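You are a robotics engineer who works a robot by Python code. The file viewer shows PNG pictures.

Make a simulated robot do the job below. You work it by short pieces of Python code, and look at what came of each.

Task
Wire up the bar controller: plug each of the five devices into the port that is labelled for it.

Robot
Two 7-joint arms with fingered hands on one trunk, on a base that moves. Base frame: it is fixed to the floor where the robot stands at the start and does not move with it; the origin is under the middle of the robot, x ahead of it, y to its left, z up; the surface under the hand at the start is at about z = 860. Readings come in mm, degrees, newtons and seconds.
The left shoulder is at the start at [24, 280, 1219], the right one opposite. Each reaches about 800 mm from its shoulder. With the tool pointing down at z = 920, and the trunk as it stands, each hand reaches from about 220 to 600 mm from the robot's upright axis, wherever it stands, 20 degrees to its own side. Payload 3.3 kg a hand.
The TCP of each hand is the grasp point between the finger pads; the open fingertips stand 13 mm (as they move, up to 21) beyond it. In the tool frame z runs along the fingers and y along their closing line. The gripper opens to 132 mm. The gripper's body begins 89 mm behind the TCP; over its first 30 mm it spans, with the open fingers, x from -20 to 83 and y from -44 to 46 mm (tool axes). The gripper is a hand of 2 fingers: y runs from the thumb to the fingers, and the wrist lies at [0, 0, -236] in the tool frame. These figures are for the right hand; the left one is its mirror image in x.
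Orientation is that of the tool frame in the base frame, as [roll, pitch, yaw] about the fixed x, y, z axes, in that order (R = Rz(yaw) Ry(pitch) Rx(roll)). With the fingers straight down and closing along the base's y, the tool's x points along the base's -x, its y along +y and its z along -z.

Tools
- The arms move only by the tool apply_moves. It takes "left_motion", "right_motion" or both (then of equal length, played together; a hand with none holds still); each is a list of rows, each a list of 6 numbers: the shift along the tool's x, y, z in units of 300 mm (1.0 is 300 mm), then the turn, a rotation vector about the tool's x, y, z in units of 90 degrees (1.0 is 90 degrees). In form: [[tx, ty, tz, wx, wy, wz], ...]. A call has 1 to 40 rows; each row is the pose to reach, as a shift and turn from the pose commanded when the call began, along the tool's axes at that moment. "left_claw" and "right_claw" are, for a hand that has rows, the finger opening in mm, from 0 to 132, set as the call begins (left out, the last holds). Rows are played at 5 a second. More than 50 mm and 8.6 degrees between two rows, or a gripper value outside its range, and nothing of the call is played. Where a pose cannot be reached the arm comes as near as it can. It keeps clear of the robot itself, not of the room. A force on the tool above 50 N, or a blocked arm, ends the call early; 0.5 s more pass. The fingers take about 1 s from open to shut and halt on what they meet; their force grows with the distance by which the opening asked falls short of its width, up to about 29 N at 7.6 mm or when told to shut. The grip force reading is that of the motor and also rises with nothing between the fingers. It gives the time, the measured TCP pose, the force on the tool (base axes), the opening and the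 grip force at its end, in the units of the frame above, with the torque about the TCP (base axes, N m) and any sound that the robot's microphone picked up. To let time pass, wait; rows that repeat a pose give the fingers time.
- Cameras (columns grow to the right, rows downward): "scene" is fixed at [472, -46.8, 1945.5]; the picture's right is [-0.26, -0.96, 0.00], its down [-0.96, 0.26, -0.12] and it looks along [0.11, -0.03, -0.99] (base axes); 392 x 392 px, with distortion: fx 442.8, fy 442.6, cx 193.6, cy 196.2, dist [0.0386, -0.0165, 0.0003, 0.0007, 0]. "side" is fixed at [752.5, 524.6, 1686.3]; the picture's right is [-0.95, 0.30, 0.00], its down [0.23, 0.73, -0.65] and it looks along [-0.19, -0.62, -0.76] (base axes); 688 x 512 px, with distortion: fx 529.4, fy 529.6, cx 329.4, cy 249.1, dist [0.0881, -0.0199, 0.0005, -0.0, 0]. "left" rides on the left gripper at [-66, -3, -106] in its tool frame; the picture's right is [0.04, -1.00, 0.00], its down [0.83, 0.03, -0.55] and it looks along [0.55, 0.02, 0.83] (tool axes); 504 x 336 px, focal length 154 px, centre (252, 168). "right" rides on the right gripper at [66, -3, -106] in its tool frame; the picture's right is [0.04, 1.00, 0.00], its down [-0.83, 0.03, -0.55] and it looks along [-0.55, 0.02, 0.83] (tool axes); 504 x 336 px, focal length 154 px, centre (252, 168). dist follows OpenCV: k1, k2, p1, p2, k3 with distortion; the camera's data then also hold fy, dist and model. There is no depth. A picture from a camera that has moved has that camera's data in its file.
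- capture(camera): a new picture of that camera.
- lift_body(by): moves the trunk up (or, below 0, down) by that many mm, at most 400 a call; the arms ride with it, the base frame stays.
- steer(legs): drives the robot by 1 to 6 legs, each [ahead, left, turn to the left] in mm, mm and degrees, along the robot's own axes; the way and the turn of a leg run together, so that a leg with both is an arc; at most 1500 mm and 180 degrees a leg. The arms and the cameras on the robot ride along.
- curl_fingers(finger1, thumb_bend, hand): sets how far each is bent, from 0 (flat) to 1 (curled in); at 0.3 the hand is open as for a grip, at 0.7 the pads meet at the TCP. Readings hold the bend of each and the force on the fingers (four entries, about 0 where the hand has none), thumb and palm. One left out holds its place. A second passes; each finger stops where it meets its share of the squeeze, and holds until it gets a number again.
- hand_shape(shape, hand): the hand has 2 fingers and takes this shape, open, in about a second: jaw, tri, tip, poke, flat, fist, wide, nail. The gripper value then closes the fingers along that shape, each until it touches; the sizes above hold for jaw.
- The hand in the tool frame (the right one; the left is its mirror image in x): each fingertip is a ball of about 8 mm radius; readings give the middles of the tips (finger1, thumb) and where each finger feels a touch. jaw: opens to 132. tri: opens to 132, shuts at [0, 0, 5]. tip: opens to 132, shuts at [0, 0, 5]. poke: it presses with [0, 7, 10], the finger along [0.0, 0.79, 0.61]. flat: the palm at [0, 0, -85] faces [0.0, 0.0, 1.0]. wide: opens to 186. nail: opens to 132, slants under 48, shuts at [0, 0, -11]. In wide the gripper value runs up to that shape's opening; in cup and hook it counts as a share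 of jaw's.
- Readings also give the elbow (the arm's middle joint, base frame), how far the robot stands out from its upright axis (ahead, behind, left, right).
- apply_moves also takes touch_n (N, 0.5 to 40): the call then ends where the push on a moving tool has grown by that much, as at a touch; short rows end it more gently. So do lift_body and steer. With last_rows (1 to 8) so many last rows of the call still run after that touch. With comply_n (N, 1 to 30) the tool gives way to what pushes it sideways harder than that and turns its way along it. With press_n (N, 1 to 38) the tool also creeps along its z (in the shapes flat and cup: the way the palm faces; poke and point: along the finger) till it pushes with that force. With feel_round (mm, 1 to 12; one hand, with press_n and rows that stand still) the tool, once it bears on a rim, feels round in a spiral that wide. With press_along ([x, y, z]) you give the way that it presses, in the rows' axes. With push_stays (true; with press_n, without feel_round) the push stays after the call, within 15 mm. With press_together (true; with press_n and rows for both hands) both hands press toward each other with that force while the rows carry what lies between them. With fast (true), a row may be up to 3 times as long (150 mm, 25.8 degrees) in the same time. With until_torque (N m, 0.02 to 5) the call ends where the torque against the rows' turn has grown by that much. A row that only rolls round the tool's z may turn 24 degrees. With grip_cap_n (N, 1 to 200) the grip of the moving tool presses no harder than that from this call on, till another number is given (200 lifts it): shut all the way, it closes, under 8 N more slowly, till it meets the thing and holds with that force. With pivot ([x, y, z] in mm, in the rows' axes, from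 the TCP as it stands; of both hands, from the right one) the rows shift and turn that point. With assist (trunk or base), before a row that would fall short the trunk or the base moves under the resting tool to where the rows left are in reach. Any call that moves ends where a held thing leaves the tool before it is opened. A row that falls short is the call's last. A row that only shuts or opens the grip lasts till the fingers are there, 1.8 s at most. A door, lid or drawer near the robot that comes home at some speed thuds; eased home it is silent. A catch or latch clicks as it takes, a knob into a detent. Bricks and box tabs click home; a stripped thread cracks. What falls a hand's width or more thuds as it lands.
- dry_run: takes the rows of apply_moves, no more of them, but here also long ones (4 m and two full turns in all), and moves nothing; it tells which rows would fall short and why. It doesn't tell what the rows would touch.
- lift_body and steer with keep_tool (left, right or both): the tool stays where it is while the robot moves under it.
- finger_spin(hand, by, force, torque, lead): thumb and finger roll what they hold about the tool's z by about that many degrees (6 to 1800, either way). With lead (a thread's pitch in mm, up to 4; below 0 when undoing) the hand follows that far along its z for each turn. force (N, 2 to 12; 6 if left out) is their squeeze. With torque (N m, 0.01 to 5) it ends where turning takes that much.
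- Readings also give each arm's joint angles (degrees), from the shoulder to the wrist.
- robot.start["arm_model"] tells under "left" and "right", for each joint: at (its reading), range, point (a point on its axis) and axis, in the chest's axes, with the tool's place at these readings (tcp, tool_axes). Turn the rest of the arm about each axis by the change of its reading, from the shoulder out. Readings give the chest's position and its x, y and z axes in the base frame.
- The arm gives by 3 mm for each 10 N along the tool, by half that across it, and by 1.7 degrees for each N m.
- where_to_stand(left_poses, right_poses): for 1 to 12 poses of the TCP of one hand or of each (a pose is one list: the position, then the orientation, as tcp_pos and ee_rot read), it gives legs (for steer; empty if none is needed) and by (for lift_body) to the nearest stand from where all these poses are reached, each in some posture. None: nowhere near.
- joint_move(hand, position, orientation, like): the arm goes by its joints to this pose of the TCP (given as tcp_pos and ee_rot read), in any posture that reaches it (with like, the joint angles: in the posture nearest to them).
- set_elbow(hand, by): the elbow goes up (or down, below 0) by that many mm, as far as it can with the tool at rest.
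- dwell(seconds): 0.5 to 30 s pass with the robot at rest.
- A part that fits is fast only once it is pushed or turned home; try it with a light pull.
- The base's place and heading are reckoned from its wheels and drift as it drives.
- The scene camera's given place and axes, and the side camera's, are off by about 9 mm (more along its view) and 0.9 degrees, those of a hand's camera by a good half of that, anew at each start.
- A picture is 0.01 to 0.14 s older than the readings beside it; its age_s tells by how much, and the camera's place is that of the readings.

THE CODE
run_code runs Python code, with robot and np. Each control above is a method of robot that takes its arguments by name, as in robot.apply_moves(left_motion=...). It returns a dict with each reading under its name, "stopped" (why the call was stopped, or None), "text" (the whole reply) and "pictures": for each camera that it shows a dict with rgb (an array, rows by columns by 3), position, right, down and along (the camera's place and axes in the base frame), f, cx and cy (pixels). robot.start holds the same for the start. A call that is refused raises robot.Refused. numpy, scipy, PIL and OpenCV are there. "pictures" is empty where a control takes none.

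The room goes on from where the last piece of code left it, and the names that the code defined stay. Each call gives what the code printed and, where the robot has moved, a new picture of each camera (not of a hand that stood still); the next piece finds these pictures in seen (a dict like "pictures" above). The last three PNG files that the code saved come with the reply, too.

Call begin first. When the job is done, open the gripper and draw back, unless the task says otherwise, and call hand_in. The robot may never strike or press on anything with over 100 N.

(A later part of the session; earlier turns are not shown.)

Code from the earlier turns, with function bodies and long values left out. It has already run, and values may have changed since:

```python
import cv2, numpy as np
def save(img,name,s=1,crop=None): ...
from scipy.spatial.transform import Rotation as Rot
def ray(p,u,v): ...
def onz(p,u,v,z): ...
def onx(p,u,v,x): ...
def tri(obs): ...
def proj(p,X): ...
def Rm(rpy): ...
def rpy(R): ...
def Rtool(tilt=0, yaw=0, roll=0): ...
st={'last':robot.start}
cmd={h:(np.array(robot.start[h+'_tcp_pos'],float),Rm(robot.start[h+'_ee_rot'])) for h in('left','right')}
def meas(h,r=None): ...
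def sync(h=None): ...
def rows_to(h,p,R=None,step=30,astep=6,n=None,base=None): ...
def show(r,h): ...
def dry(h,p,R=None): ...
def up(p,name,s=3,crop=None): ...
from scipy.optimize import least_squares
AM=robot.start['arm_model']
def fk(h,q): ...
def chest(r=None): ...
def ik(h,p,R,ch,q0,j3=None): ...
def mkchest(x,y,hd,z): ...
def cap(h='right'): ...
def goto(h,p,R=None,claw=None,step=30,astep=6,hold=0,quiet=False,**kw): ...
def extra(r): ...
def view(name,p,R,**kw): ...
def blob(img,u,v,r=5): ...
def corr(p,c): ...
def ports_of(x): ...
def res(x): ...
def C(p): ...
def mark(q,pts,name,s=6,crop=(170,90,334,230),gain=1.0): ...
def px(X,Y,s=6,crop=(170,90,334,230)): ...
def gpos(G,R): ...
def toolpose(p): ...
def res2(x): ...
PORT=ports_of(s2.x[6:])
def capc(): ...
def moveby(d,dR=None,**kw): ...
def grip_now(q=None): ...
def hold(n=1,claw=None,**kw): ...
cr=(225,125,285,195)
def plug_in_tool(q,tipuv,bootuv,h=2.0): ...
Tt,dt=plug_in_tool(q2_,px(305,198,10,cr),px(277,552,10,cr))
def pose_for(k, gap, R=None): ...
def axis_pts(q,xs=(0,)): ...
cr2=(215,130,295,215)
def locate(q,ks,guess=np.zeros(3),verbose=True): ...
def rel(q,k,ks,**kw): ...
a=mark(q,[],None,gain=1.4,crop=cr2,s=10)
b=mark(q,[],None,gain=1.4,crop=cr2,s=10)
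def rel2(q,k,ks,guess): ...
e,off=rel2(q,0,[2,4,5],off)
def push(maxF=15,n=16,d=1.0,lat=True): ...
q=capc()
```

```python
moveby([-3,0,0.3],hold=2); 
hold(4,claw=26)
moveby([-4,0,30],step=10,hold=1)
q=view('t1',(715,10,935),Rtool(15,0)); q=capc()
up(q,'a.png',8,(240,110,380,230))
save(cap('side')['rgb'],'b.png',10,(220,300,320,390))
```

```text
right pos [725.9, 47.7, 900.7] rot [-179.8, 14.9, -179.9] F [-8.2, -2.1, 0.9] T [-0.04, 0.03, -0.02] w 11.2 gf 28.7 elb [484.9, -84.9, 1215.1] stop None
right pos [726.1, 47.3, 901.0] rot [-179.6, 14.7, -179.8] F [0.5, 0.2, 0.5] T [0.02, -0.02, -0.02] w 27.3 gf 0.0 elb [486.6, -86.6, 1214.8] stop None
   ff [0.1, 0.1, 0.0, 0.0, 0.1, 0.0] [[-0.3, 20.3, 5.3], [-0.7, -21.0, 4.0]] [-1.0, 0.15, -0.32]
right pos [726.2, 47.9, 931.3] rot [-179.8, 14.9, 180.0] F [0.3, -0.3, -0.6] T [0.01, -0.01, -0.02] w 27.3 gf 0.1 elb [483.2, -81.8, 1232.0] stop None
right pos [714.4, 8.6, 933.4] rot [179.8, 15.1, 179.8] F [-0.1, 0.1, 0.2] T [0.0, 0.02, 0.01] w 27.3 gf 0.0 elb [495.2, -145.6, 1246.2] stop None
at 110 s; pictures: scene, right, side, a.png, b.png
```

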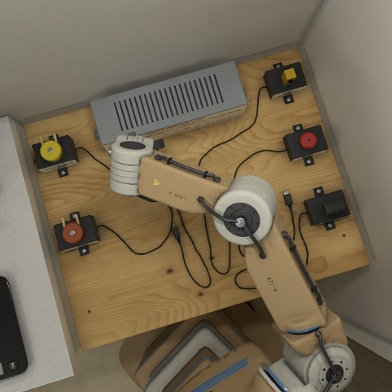

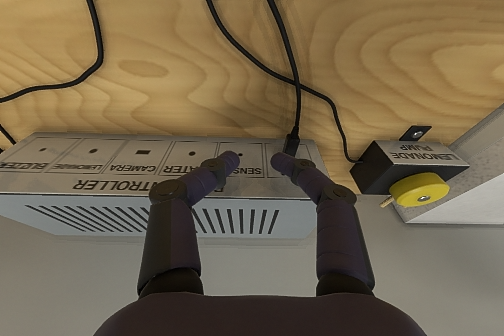

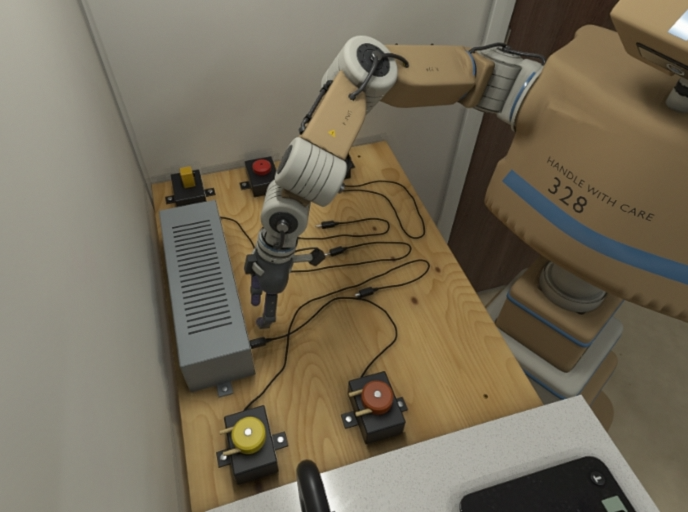

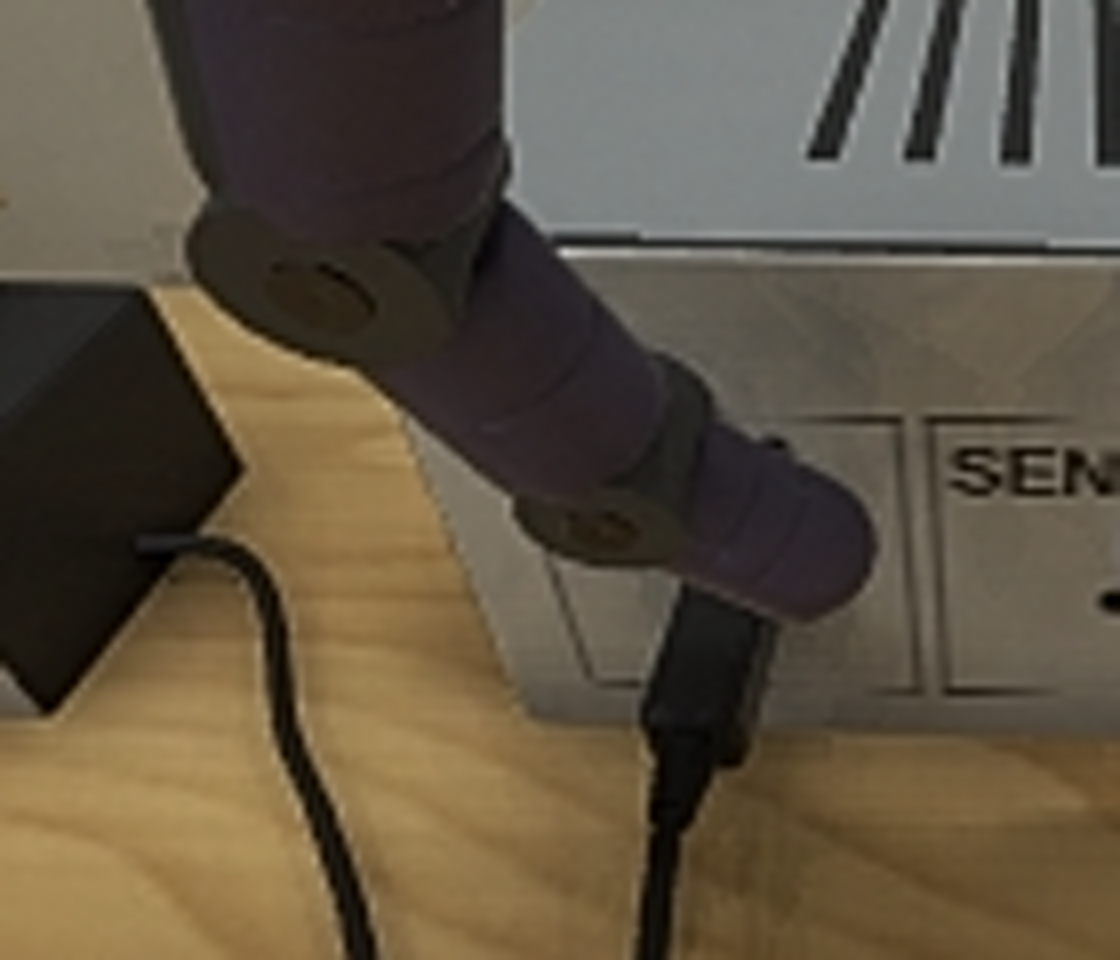

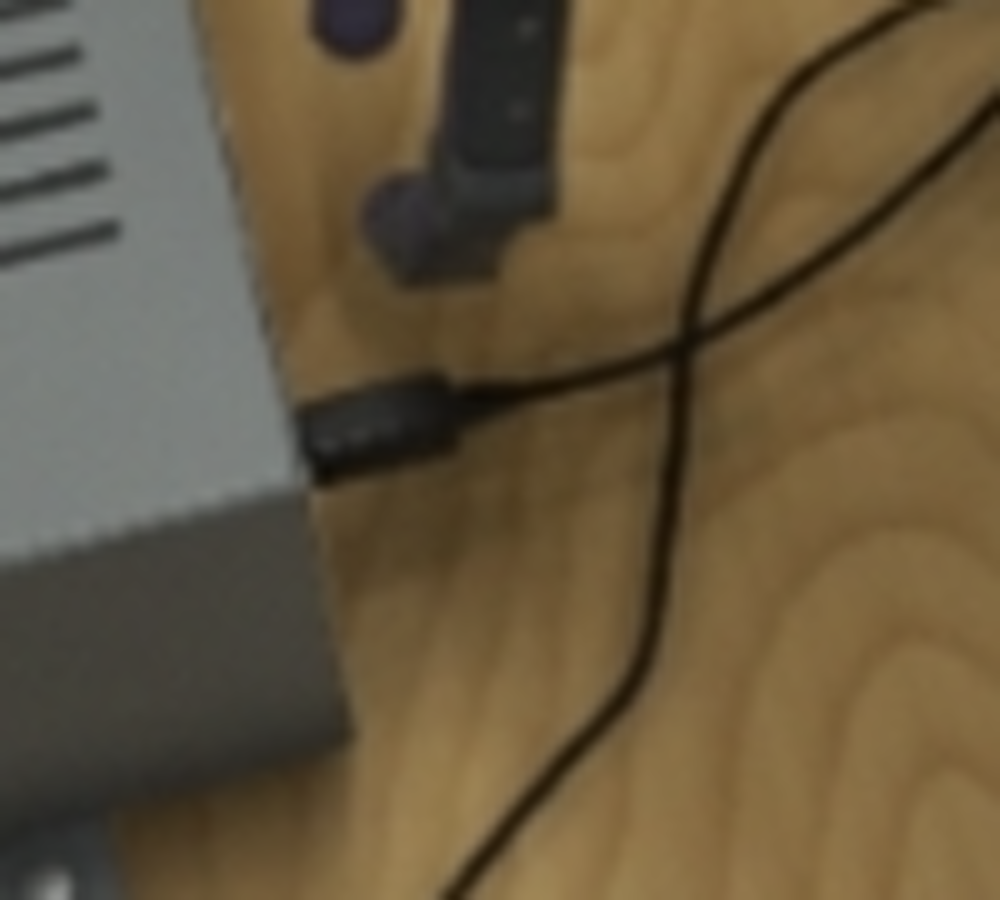

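```python
qn=np.array(st['last']['right_joint angles']); print(qn, st['last']['chest position'])
def swivel(p,R,ch,q0):
    # elbow positions over the feasible swivel range
    cp,cR=ch; lo,hi=np.array(AM['right']['range']).T
    pt=cR.T@(np.array(p)-cp); Rt=cR.T@R; out=[]
    q=q0.copy()
    for j5 in(-30,-45,-60,-75,-83):
        def f(q):
            a,B,_=fk('right',q); return np.r_[a-pt,Rot.from_matrix(Rt.T@B).as_rotvec()*200,(q[4]-j5)]
        s=least_squares(f,np.clip(q,lo+1,hi-1),bounds=(lo,hi),max_nfev=25)
        if np.linalg.norm(s.fun)<1.5:
            q=s.x; out.append((j5,(cR@fk('right',q)[2][3]+cp).round().tolist()))
    return out
for nm,ch in (('now',chest()),('now+120z',mkchest(62,32,29,1280)),('back',mkchest(-8,-6,29,1220)),('backleft',mkchest(-30,70,29,1220))):
    print(nm)
    for p in((525,-135,875),(520,-210,875),(505,-303,875)):
        print('  ',p,swivel(p,Rtool(15),ch,qn))
```

```text
[ 113.2   22.  -122.7   61.   -71.5   14.8   68.1] [71.2, 39.9, 1161.4]
now
   (525, -135, 875) [(-60, [467.0, -299.0, 1282.0]), (-75, [475.0, -321.0, 1236.0]), (-83, [478.0, -327.0, 1209.0])]
   (520, -210, 875) [(-75, [422.0, -402.0, 1219.0]), (-83, [422.0, -406.0, 1196.0])]
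   (505, -303, 875) [(-30, [350.0, -398.0, 1330.0]), (-45, [334.0, -432.0, 1294.0]), (-60, [324.0, -456.0, 1249.0]), (-75, [320.0, -469.0, 1200.0]), (-83, [320.0, -472.0, 1172.0])]
now+120z
   (525, -135, 875) [(-45, [499.0, -270.0, 1316.0]), (-60, [491.0, -303.0, 1277.0]), (-75, [476.0, -326.0, 1228.0]), (-83, [466.0, -332.0, 1201.0])]
   (520, -210, 875) [(-60, [436.0, -394.0, 1261.0]), (-75, [414.0, -407.0, 1211.0]), (-83, [402.0, -407.0, 1184.0])]
   (505, -303, 875) [(-30, [390.0, -433.0, 1326.0]), (-45, [358.0, -458.0, 1286.0]), (-60, [329.0, -469.0, 1239.0])]
back
   (525, -135, 875) [(-60, [427.0, -307.0, 1271.0]), (-75, [426.0, -327.0, 1222.0]), (-83, [424.0, -331.0, 1195.0])]
   (520, -210, 875) [(-60, [399.0, -382.0, 1265.0]), (-75, [392.0, -399.0, 1214.0]), (-83, [388.0, -401.0, 1186.0])]
   (505, -303, 875) [(-75, [324.0, -472.0, 1200.0]), (-83, [319.0, -471.0, 1172.0])]
backleft
   (525, -135, 875) [(-60, [380.0, -302.0, 1259.0]), (-75, [374.0, -317.0, 1208.0]), (-83, [370.0, -319.0, 1180.0])]
   (520, -210, 875) [(-60, [338.0, -362.0, 1249.0]), (-75, [328.0, -373.0, 1197.0]), (-83, [324.0, -371.0, 1169.0])]
   (505, -303, 875) [(-30, [308.0, -370.0, 1319.0]), (-45, [289.0, -398.0, 1282.0]), (-60, [274.0, -415.0, 1236.0]), (-75, [264.0, -419.0, 1185.0])]
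at 110 s; pictures: none, as the robot has not moved
```

```python
goto('right',(620,-60,950),Rtool(15,0),quiet=True)
goto('right',(545,-125,915),Rtool(15,5),hold=2,claw=26)
q=capc(); c4=(200,70,320,190)
mark(q,[],'a.png',gain=1.5,crop=c4,s=9)
```

```text
right pos [545.8, -125.7, 912.7] rot [179.6, 15.2, -175.5] F [0.0, -0.4, 0.6] T [-0.01, 0.03, 0.02] w 27.3 gf 0.1 elb [463.8, -328.9, 1255.6] stop None
at 114 s; pictures: scene, right, side, a.png
```

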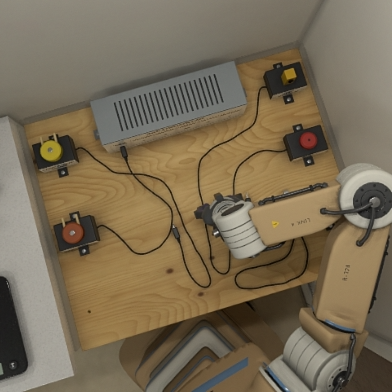

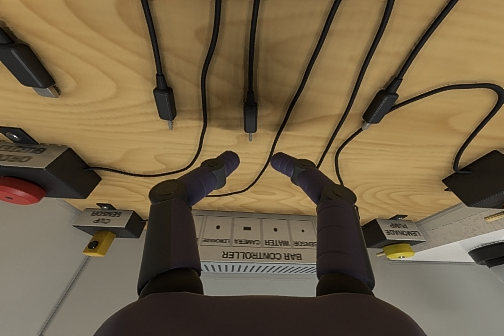

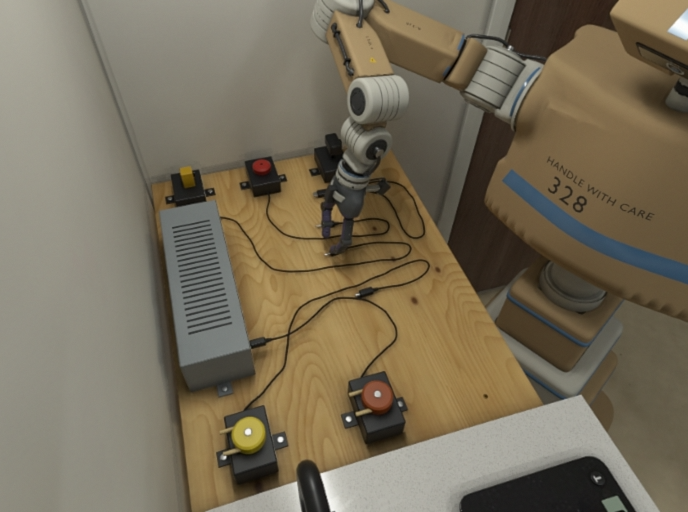

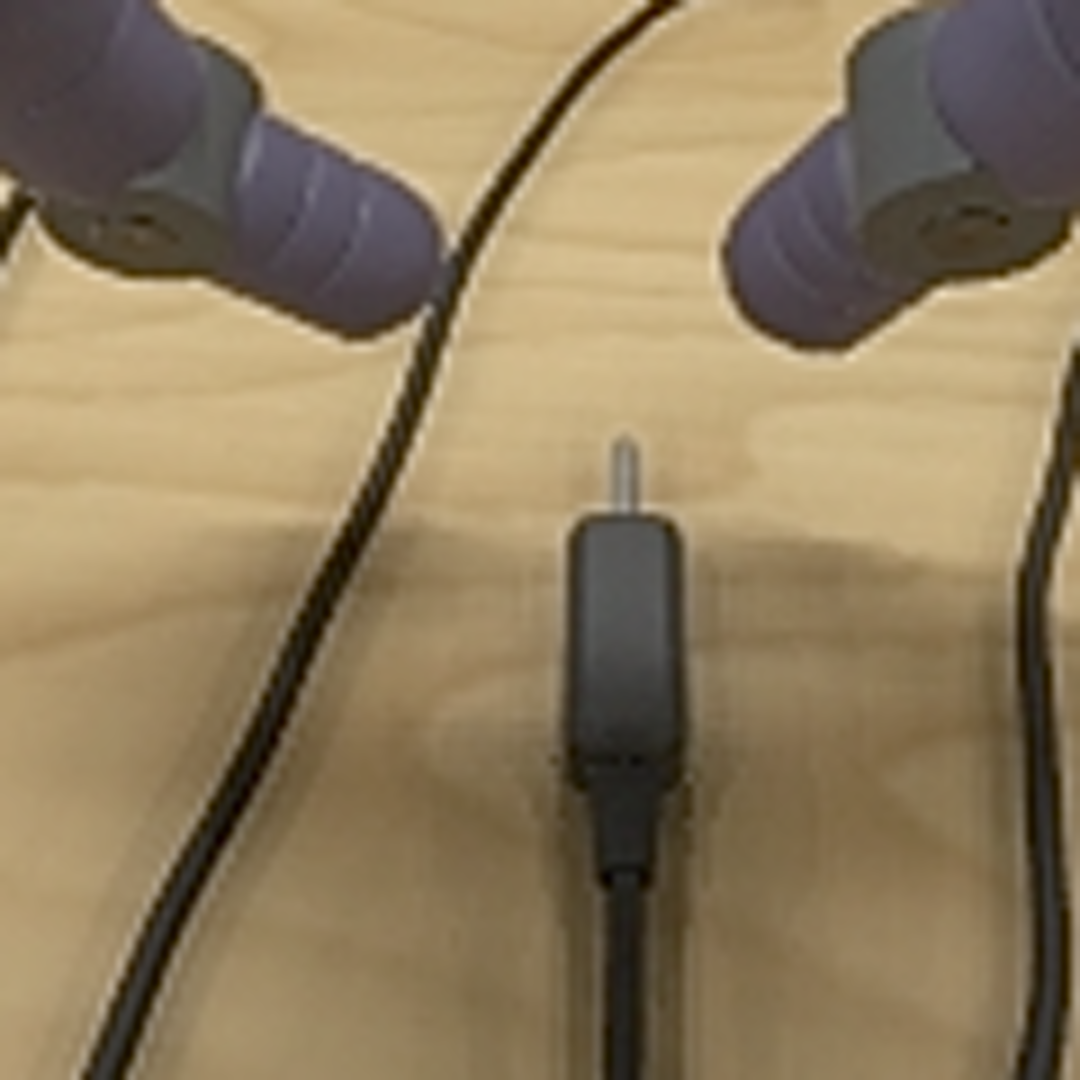

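```python
ZT=862.
def plan_pick(q,tip,boot,front,rear,s,crop,h=11.5,back=14.5):
    T=onz(q,*px(*tip,s,crop),ZT+h/2); B=onz(q,*px(*boot,s,crop),ZT+h/2)
    Fr=onz(q,*px(*front,s,crop),ZT+h-.5); Re=onz(q,*px(*rear,s,crop),ZT+h-.5)
    d=(T-B)/np.linalg.norm(T-B); yaw=np.degrees(np.arctan2(d[1],d[0]))
    sf=(Fr-B)@d; sr=(Re-B)@d
    G=B+d*(sf-back)
    print('T',T,'B',B,'yaw',yaw,'rear,front,tip from boot',sr,sf,(T-B)@d,'G',G)
    return G,yaw
def descend(G,yaw,tilt=15,claw=24):
    R=Rtool(tilt,yaw); q=capc(); p,Rq=q['tcp']
    dR=R@Rq.T; dp=gpos((G[0],G[1],881),R)-p
    moveby(dp,dR,claw=claw,hold=2,step=15)
    print('now',grip_now())
G3,yaw3=plan_pick(q,(625,445),(625,878),(625,517),(625,735),9,c4)
descend(G3,yaw3)
q=capc(); mark(q,[grip_now(q),G3],'a.png',gain=1.6,crop=cr,s=12)
```

```text
T [ 555.76 -128.25  867.75] B [ 505.91 -133.67  867.75] yaw 6.207074381613498 rear,front,tip from boot 11.200714445875303 36.189607907233956 50.14789778269004 G [ 527.47 -131.33  867.75]
right pos [525.3, -130.8, 885.5] rot [-179.9, 14.7, -173.8] F [-0.2, 0.9, 0.2] T [0.0, -0.02, 0.03] w 23.5 gf 0.0 elb [465.1, -329.6, 1243.4] stop None
now [ 526.11 -128.94  880.94]
at 115 s; pictures: scene, right, side, a.png
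```

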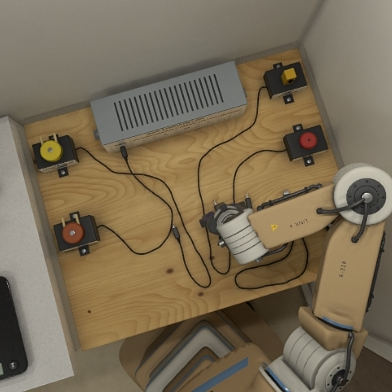

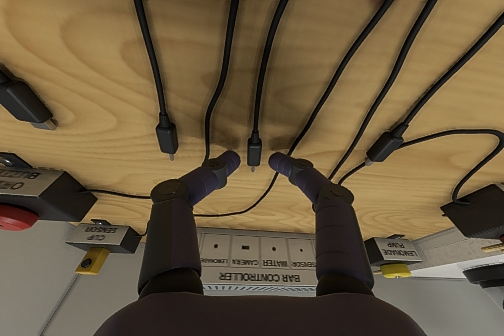

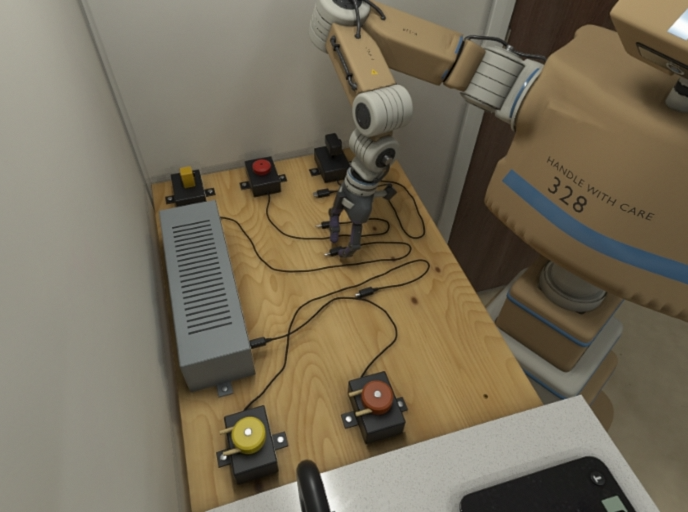

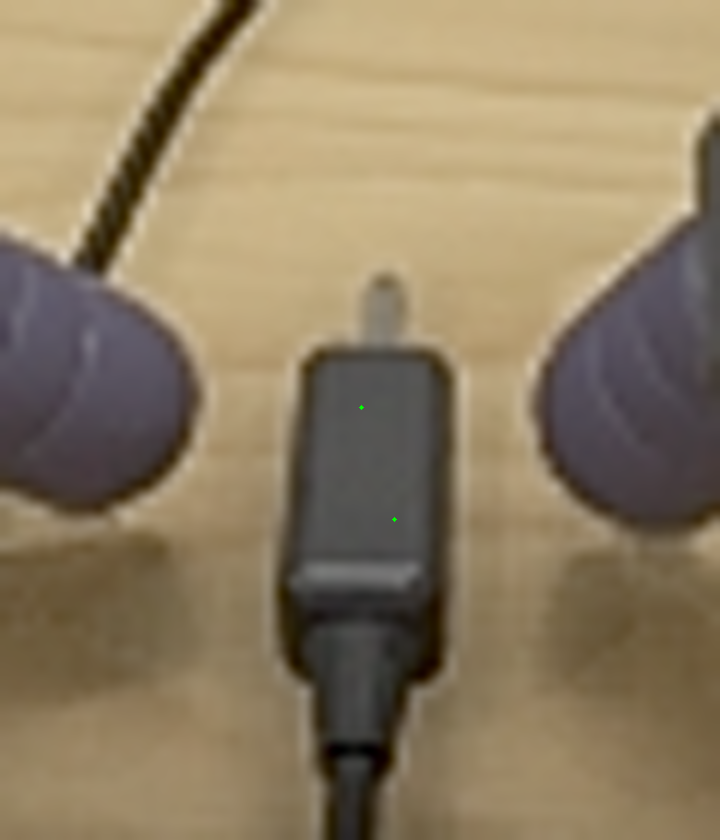

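```python
G=grip_now(q)
for uv in((300,138),(290,152),(207,140),(206,155)): print(onz(q,*uv,ZT+1.7)-G)
def touch_grasp(dxy=(0,0),claw=19):
    global qg0,qg1,qg2
    moveby([dxy[0],dxy[1],-4],claw=claw,hold=2)
    r=moveby([0,0,-12],step=0.8,touch_n=2.0)
    print(r['right_finger forces'],grip_now())
    qg0=capc()
touch_grasp((0.5,-0.7))
mark(qg0,[grip_now(qg0)],'a.png',gain=1.6,crop=cr,s=12)
```

```text
[-17.54  37.26 -17.24]
[ -0.41  33.95 -17.24]
[ -2.46 -44.05 -17.24]
[ 16.47 -46.32 -17.24]
right pos [525.2, -131.2, 882.9] rot [-179.9, 14.7, -173.8] F [-0.3, 0.2, 0.0] T [0.0, 0.0, 0.02] w 18.4 gf 0.2 elb [469.2, -326.9, 1244.6] stop None
>> stopped in row 13 (right hand): the force on the tool changed by as much as was asked; the commanded pose now lies on the row's line, as far along as the tool got
!! stopped/err stopped in row 13 (right hand): the force on the tool changed by as much as was asked; the commanded pose now lies on the row's line, as far along as the tool got 2.5
right pos [527.6, -133.4, 874.6] rot [-179.7, 15.0, -173.7] F [-0.2, 0.1, 0.3] T [-0.01, 0.01, 0.0] w 18.8 gf 0.2 elb [472.1, -326.0, 1245.5] stop stopped in row 13 (right hand): the force on the tool changed by as much as was asked; the commanded pose now lies on the row's line, as far along as the tool got
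[0.0, 0.0, 0.0, 0.0, 0.0, 0.0] [ 528.97 -131.82  869.59]
at 118 s; pictures: scene, right, side, a.png
```

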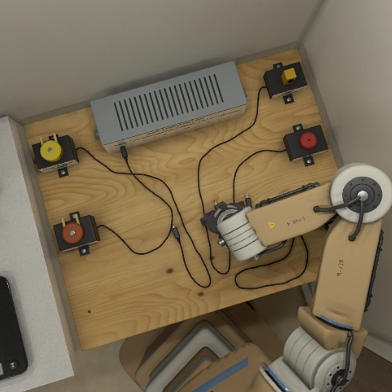

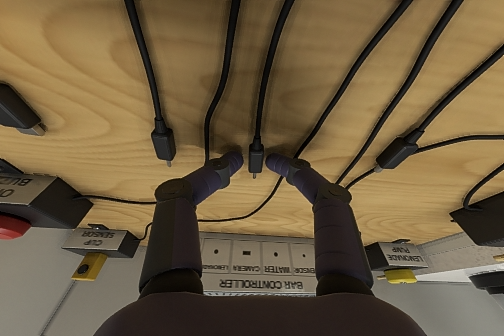

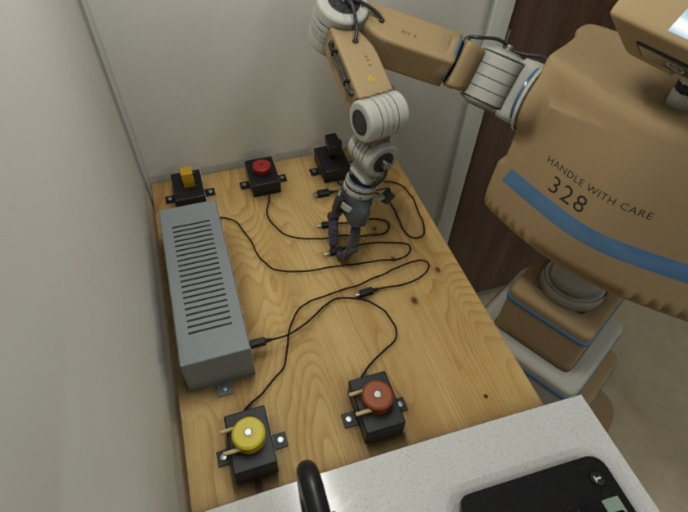

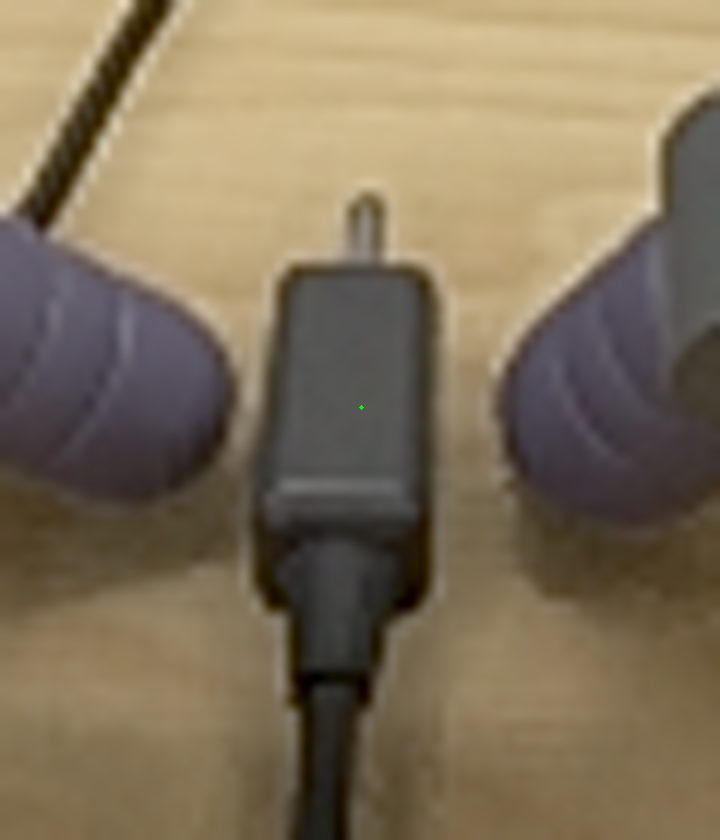

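```python
moveby([-0.5,1.0,-0.3],hold=1)
def close_lift():
    global qg1,qg2
    hold(3,claw=0,grip_cap_n=7)
    hold(4,claw=0,grip_cap_n=200)
    qg1=capc()
    moveby([0,0,25],step=6,hold=2)
    qg2=capc()
    save(np.hstack([mark(q,[grip_now(q)],None,gain=1.6,crop=cr,s=12) for q in(qg1,qg2)]),'a.png')
close_lift()
```

```text
right pos [526.8, -132.6, 875.1] rot [-179.8, 15.1, -173.6] F [-0.2, -0.1, 1.0] T [-0.02, 0.0, -0.01] w 18.8 gf 0.1 elb [471.2, -324.5, 1242.4] stop None
right pos [526.9, -132.7, 875.1] rot [-179.8, 15.0, -173.7] F [-0.5, 0.3, 0.2] T [-0.01, -0.01, 0.02] w 9.5 gf 2.8 elb [471.2, -324.5, 1242.4] stop None
   ff [4.0, 0.1, 0.0, 0.1, 4.1, 0.0] [[0.1, 12.4, 5.2], [0.1, -11.7, 4.5]] [0.09, -0.11, 1.9]
right pos [527.0, -132.6, 875.2] rot [-179.8, 15.1, -173.7] F [0.0, 0.2, -0.2] T [0.02, 0.01, 0.0] w 9.6 gf 12.4 elb [470.3, -323.4, 1240.7] stop None
   ff [11.9, 0.0, 0.0, 0.0, 11.9, 0.0] [[0.1, 12.4, 5.2], [0.3, -10.6, 3.7]] [-0.16, 0.31, 0.17]
right pos [527.5, -130.7, 899.3] rot [-179.9, 15.1, -173.7] F [0.9, 0.4, -0.5] T [0.02, -0.03, -0.02] w 9.6 gf 13.3 elb [464.6, -328.8, 1253.9] stop None
at 123 s; pictures: scene, right, side, a.png
```

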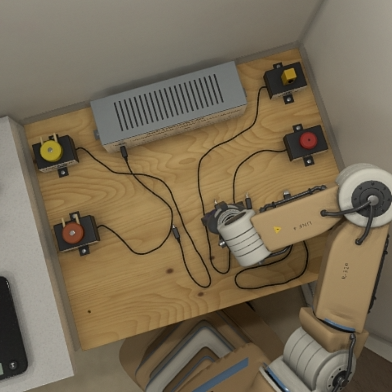

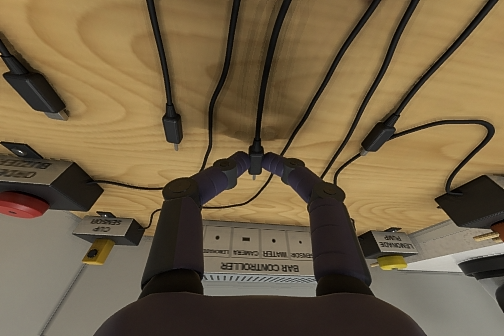

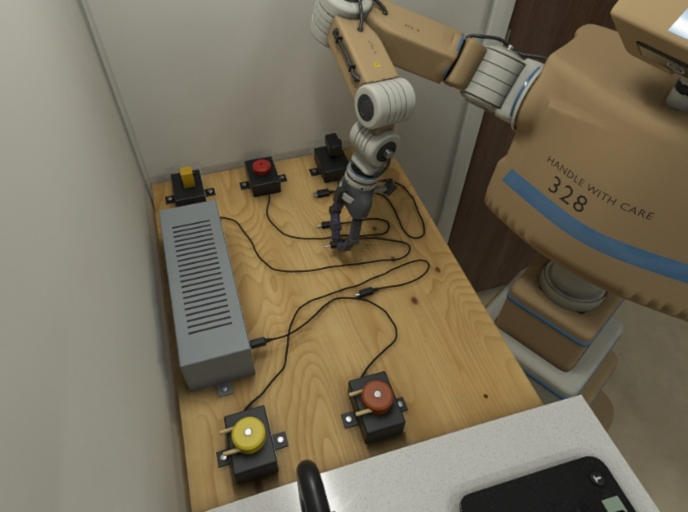

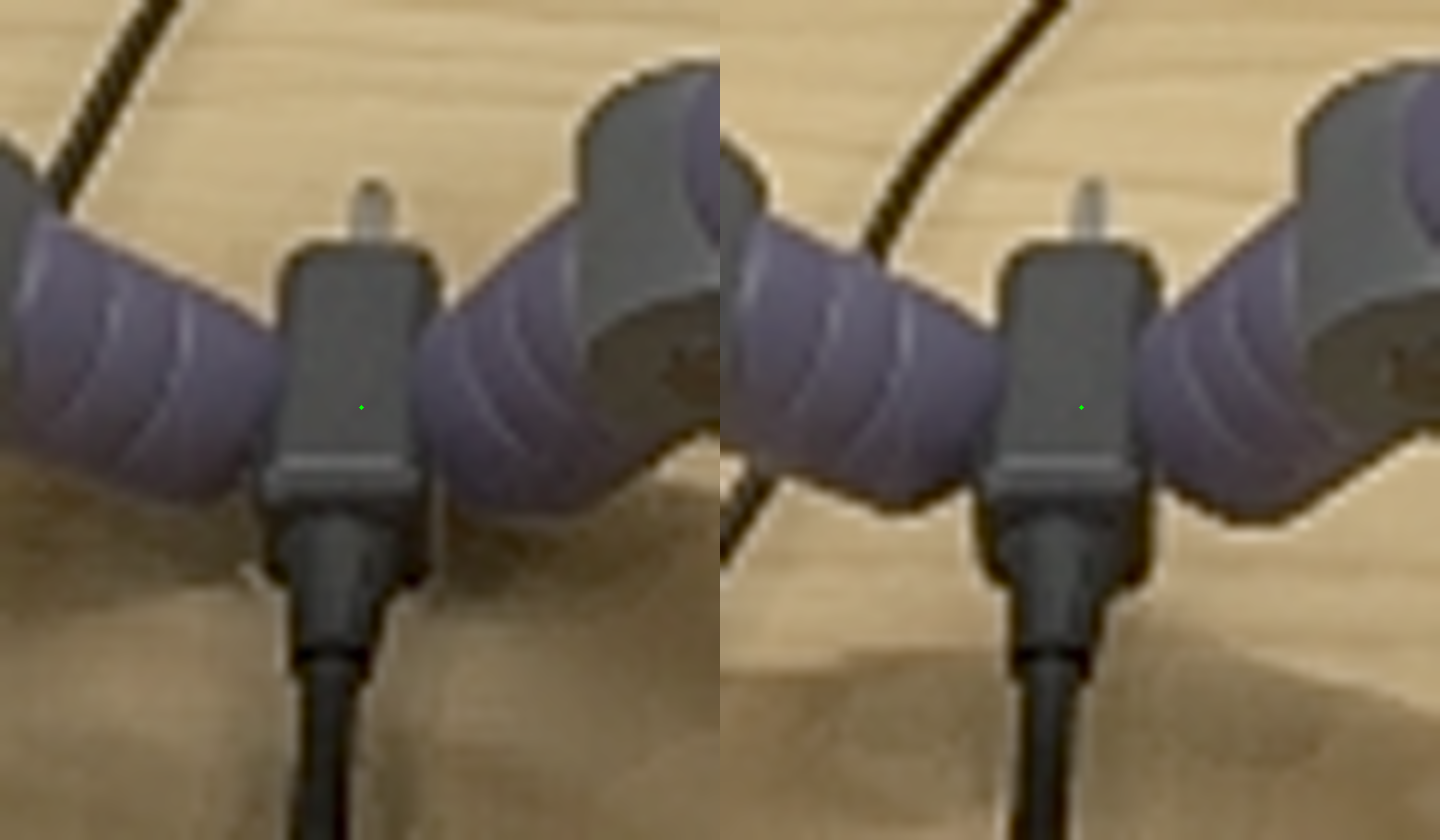

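```python
Tt,dt=plug_in_tool(qg1,px(372,203,12,cr),px(328,667,12,cr),h=2.0)
R=Rtool(15,0); d=R@dt; R=Rot.from_euler('z',-np.arctan2(d[1],d[0])).as_matrix()@R
p,R=pose_for(1,14,R); p=p+[1,0,1]
goto('right',(610,-100,905),R,step=20)
goto('right',p+[-35,-10,3],R,step=20)
goto('right',p,R,step=12,hold=2)
q=capc(); 
mark(q,list(axis_pts(q))+list(PORT),'a.png',gain=1.4,crop=(60,110,340,220),s=6)
```

```text
tip-G [26.09  3.28 -2.  ] len 47.96153955780304 yaw 5.506727646931345
right pos [609.6, -97.4, 904.8] rot [179.9, 15.0, -178.9] F [0.0, 0.2, -0.2] T [-0.04, 0.03, 0.03] w 9.6 gf 13.1 elb [486.1, -286.8, 1260.7] stop None
right pos [667.0, -13.3, 907.3] rot [179.9, 15.0, -178.9] F [-0.7, -0.6, 0.5] T [0.01, 0.0, -0.01] w 9.6 gf 12.8 elb [497.3, -191.9, 1253.7] stop None
right pos [700.4, -4.4, 903.4] rot [179.9, 15.0, -178.9] F [0.0, 0.1, -0.2] T [0.02, -0.03, 0.0] w 9.6 gf 13.3 elb [500.3, -171.8, 1244.2] stop None
at 128 s; pictures: scene, right, side, a.png
```

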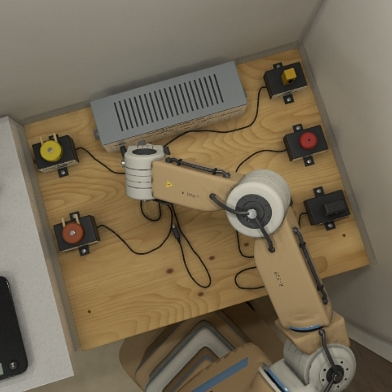

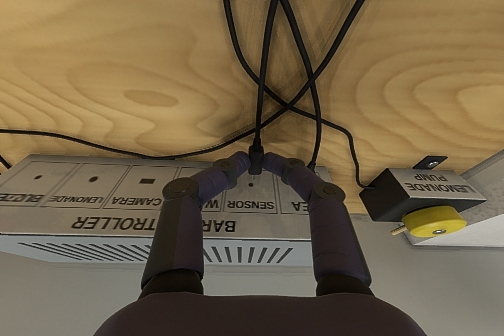

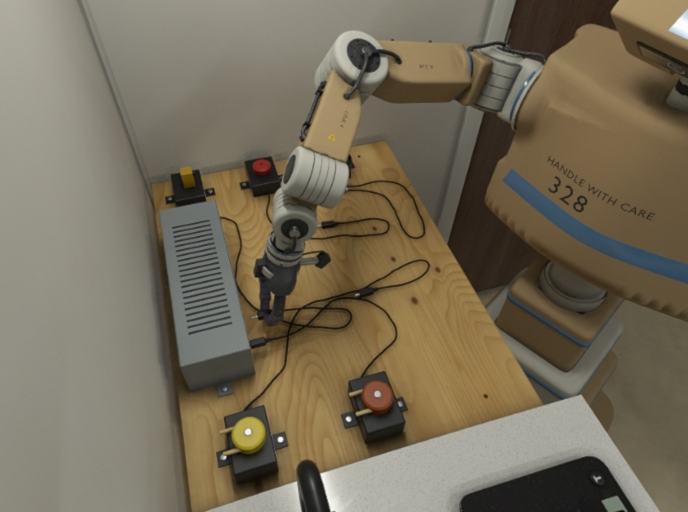

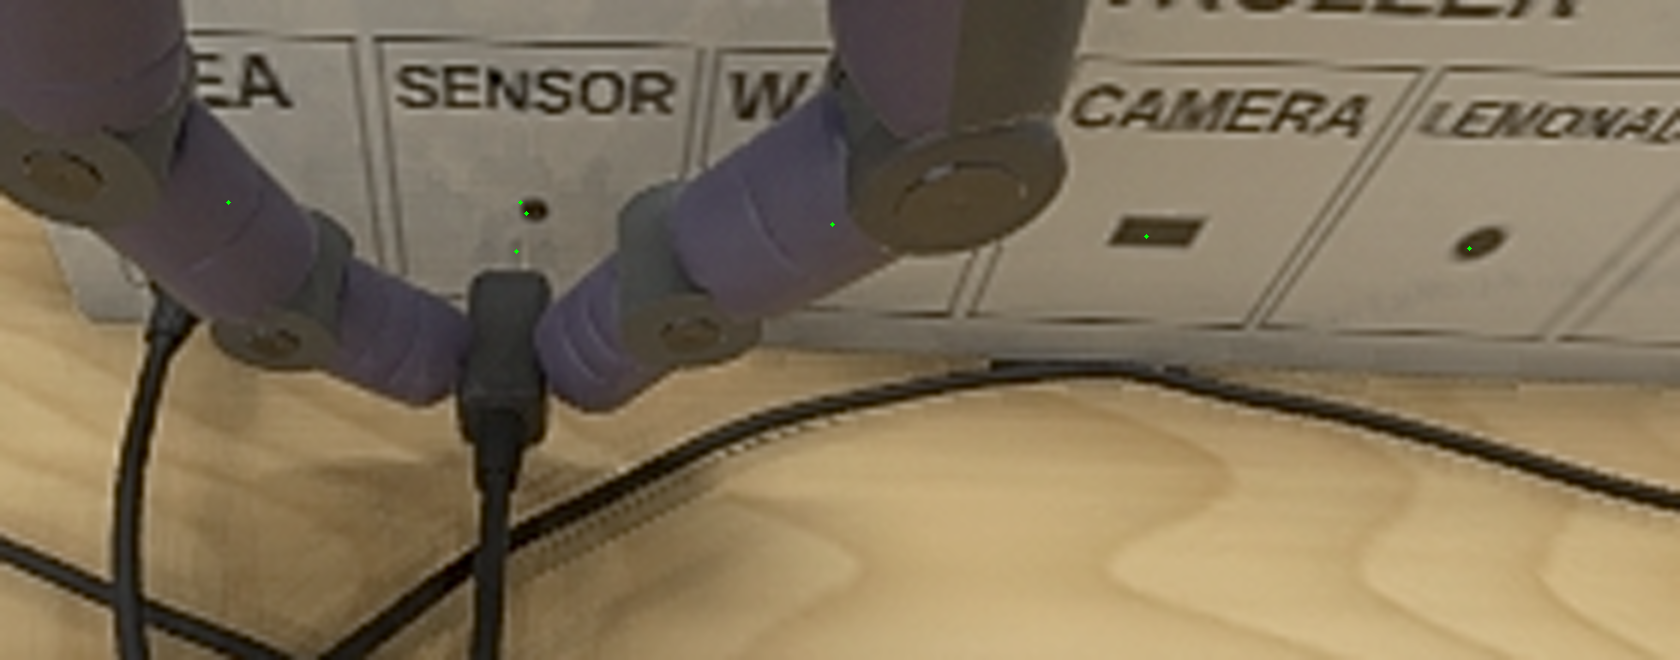

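```python
e,off=rel(q,1,[1,3,4,5])
moveby([e[0]-8,e[1],e[2]],step=4,hold=2)
q=capc(); e,off=rel(q,1,[1,3,4,5],guess=off)
a=mark(q,list(axis_pts(q))[:1],None,gain=1.4,crop=cr,s=12)
save(np.hstack([mark(qg2,[],None,gain=1.4,crop=cr,s=12),a]),'a.png')
```

```text
offset [ 0.31 -1.45  0.51 -0.09  0.06] res [ 0.    0.03 -0.03 -0.04  0.04 -0.01 -0.01  0.03]
hole - tipcentre [14.48 -2.43 -1.82]
right pos [708.0, -7.5, 899.5] rot [179.9, 15.0, -178.9] F [0.0, 0.2, 0.4] T [0.05, 0.0, 0.0] w 9.6 gf 12.9 elb [497.2, -162.2, 1242.2] stop None
offset [ 0.64 -0.36  0.48  0.02  0.08] res [-0.   -0.02  0.02  0.04 -0.02 -0.02  0.   -0.01]
hole - tipcentre [ 7.42 -0.11  0.42]
at 129 s; pictures: scene, right, side, a.png
```

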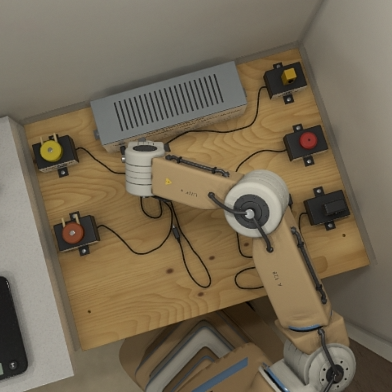

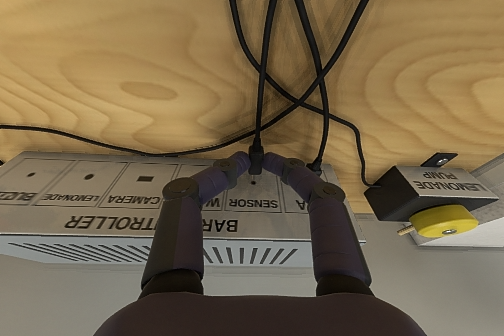

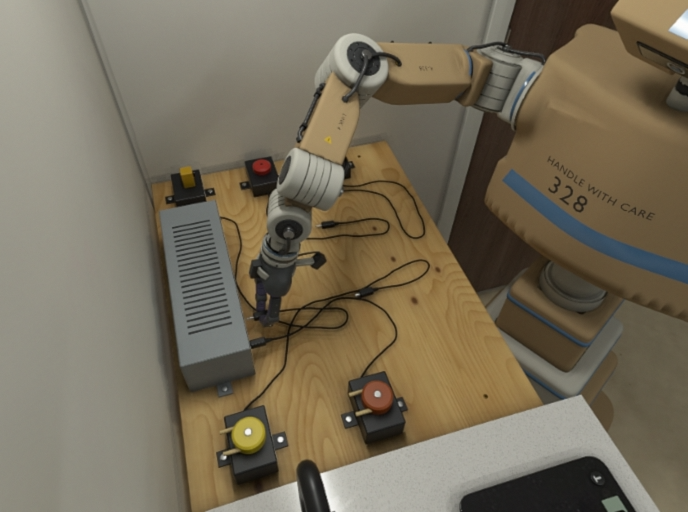

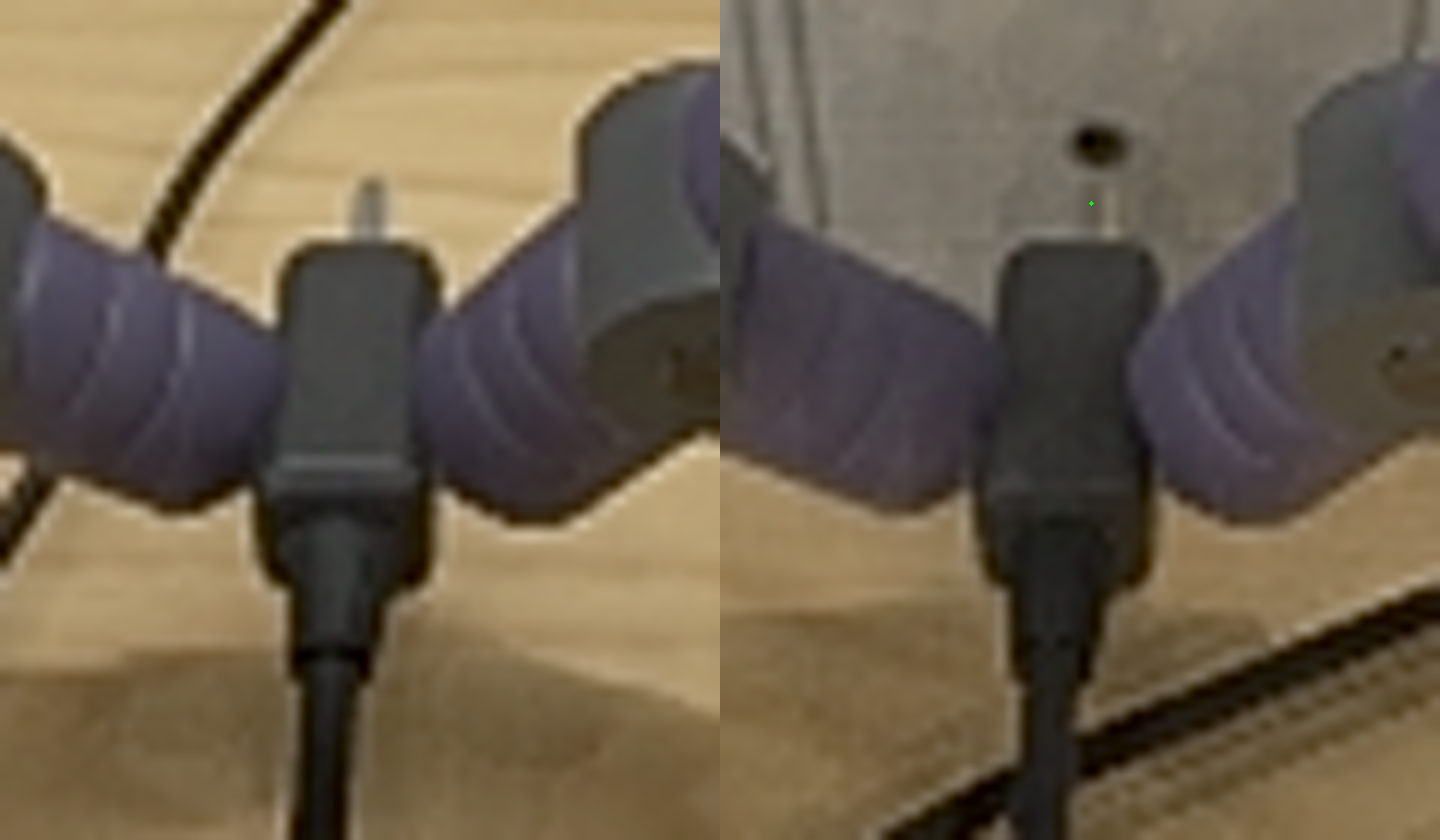

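```python
moveby([3,-0.1,0.5],hold=1)
push(4,10)
q=capc(); e,off=rel2(q,1,[3,4,5],off)
mark(q,[],'a.png',gain=1.4,crop=cr,s=12)
```

```text
right pos [710.4, -6.2, 900.5] rot [179.9, 15.0, -178.9] F [0.7, -1.1, -0.6] T [0.03, 0.02, 0.01] w 9.6 gf 13.3 elb [499.7, -166.0, 1241.3] stop None
0 [711.7, -7.8, 900.1] F [-0.38 -0.04 -0.3 ] [0.5, -0.2, -0.5] T [-0.02, -0.01, -0.01] w 9.5 13.3 0.1 0.3 
1 [712.1, -7.4, 900.0] F [-0.08 -0.11 -0.33] [-0.7, 0.8, -0.2] T [-0.01, -0.02, -0.03] w 9.2 13.3 0.6 -0.5 
2 [713.3, -7.2, 900.2] F [-0.52  0.16  0.07] [-0.4, 0.5, 0.6] T [0.0, -0.01, 0.02] w 9.2 13.2 0.6 -0.5 
3 [714.2, -7.4, 901.2] F [-1.45 -0.16 -0.1 ] [-1.3, 0.3, 0.7] T [-0.05, -0.01, 0.04] w 9.2 13.4 0.6 -0.5 
4 [715.1, -6.9, 901.9] F [-2.8  -0.17  0.27] [-2.4, -0.1, 0.2] T [-0.01, 0.01, 0.0] w 8.8 28.7 0.6 -0.2 
5 [715.3, -7.1, 901.6] F [-3.78 -0.08 -0.21] [-4.2, -0.2, 0.3] T [0.0, 0.01, 0.01] w 8.9 29.4 0.6 -0.2 
6 [716.2, -6.5, 900.9] F [-4.41 -1.01  0.38] [-5.0, -0.6, 1.4] T [0.03, -0.02, 0.0] w 8.9 29.4 0.6 -0.2 
offset [ 1.53 -0.06 -0.01  0.15 -0.04] res [-0.   -0.    0.01 -0.   -0.01  0.01]
hole - tipcentre [-0.27 -0.66 -0.48]
at 135 s; pictures: scene, right, side, a.png
```

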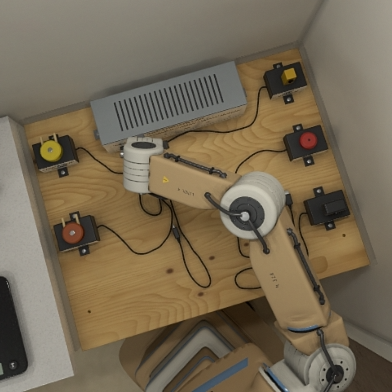

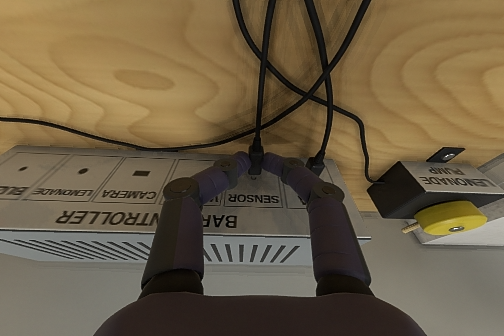

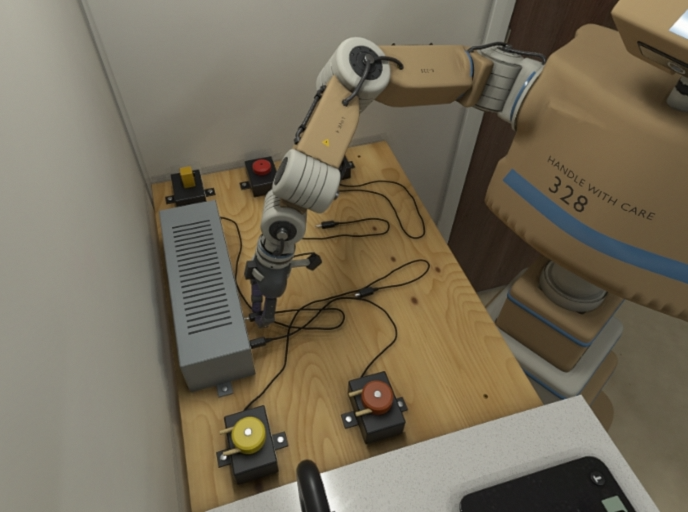

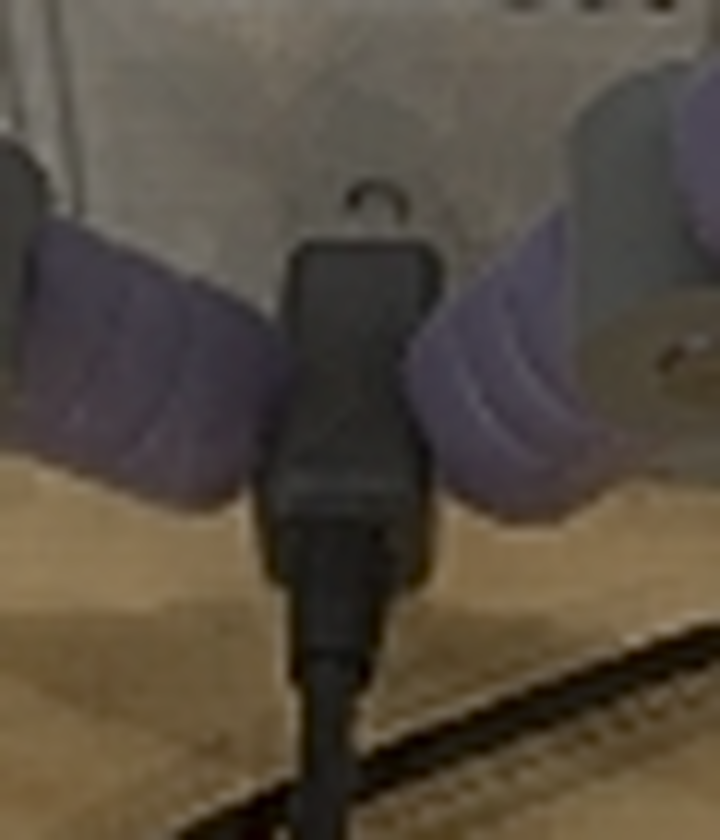

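```python
moveby([0,-0.6,0],quiet=True)
push(14.5,20)
q=capc(); e,off=rel2(q,1,[3,4,5],off)
mark(q,[],'a.png',gain=1.4,crop=cr,s=12)
```

```text
0 [717.0, -7.1, 901.5] F [-3.06  0.54  0.42] [-2.0, -0.2, 0.5] T [-0.01, -0.01, 0.02] w 8.9 29.2 0.6 -0.2 
1 [718.7, -7.7, 900.3] F [-3.16  0.72  0.49] [-4.5, 0.7, 0.2] T [0.05, 0.0, 0.05] w 8.9 29.1 0.6 -0.2 
2 [720.3, -7.2, 900.3] F [-5.38 -0.21  0.41] [-5.6, -1.1, 1.3] T [0.02, 0.01, -0.01] w 9.0 29.6 0.6 -0.2 
3 [721.5, -7.0, 902.0] F [-7.89 -0.69  0.91] [-8.2, -1.0, 1.3] T [-0.02, 0.03, -0.05] w 9.0 29.1 0.6 -0.2 
4 [721.5, -6.9, 901.9] F [-7.68 -1.3   1.38] [-7.7, -1.7, 0.8] T [0.0, 0.03, -0.02] w 9.0 29.1 0.6 -0.2 
5 [721.9, -6.9, 901.7] F [-9.44 -1.74  1.01] [-9.0, -0.4, 1.7] T [0.01, 0.03, -0.03] w 9.0 29.3 0.6 -0.2 
6 [720.0, -7.0, 899.9] F [-10.95  -1.3    1.62] [-10.9, -1.3, 2.2] T [0.0, 0.04, -0.06] w 9.2 29.7 0.6 -0.2 
7 [722.3, -6.1, 900.7] F [-12.09  -2.41   2.35] [-11.6, -1.0, 1.7] T [0.0, 0.0, -0.04] w 9.2 29.1 -0.1 -0.2 
8 [724.5, -6.9, 901.3] F [-10.02  -1.31   2.03] [-8.5, -0.5, 1.6] T [0.01, 0.04, -0.02] w 9.2 29.2 -0.1 -0.2 heard: snap
9 [726.5, -5.9, 901.7] F [-10.43  -1.7    1.92] [-9.9, -1.5, 2.3] T [-0.02, 0.04, 0.0] w 9.2 29.0 -0.1 -0.2 
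10 [726.5, -5.9, 901.7] F [-10.16  -1.7    2.09] [-10.7, -1.5, 2.5] T [-0.01, 0.03, 0.01] w 9.2 29.3 -0.1 -0.2 
11 [726.8, -5.9, 902.0] F [-12.28  -1.74   2.31] [-11.4, -1.3, 2.3] T [-0.02, 0.03, -0.04] w 9.2 29.1 -0.1 -0.2 
12 [727.0, -5.9, 901.9] F [-14.33  -1.7    3.23] [-15.1, -1.4, 4.2] T [0.0, 0.03, -0.03] w 9.3 28.7 -0.1 -0.2 
13 [725.1, -6.5, 900.0] F [-16.98  -1.46   1.99] [-17.4, -1.7, 2.5] T [-0.02, 0.1, 0.0] w 9.3 28.9 -0.1 -0.2 
offset [-0.22  0.07 -0.5   0.06  0.02] res [-0.01 -0.01  0.01  0.01 -0.01 -0.  ]
hole - tipcentre [-11.13  -0.45  -0.36]
at 146 s; pictures: scene, right, side, a.png
```

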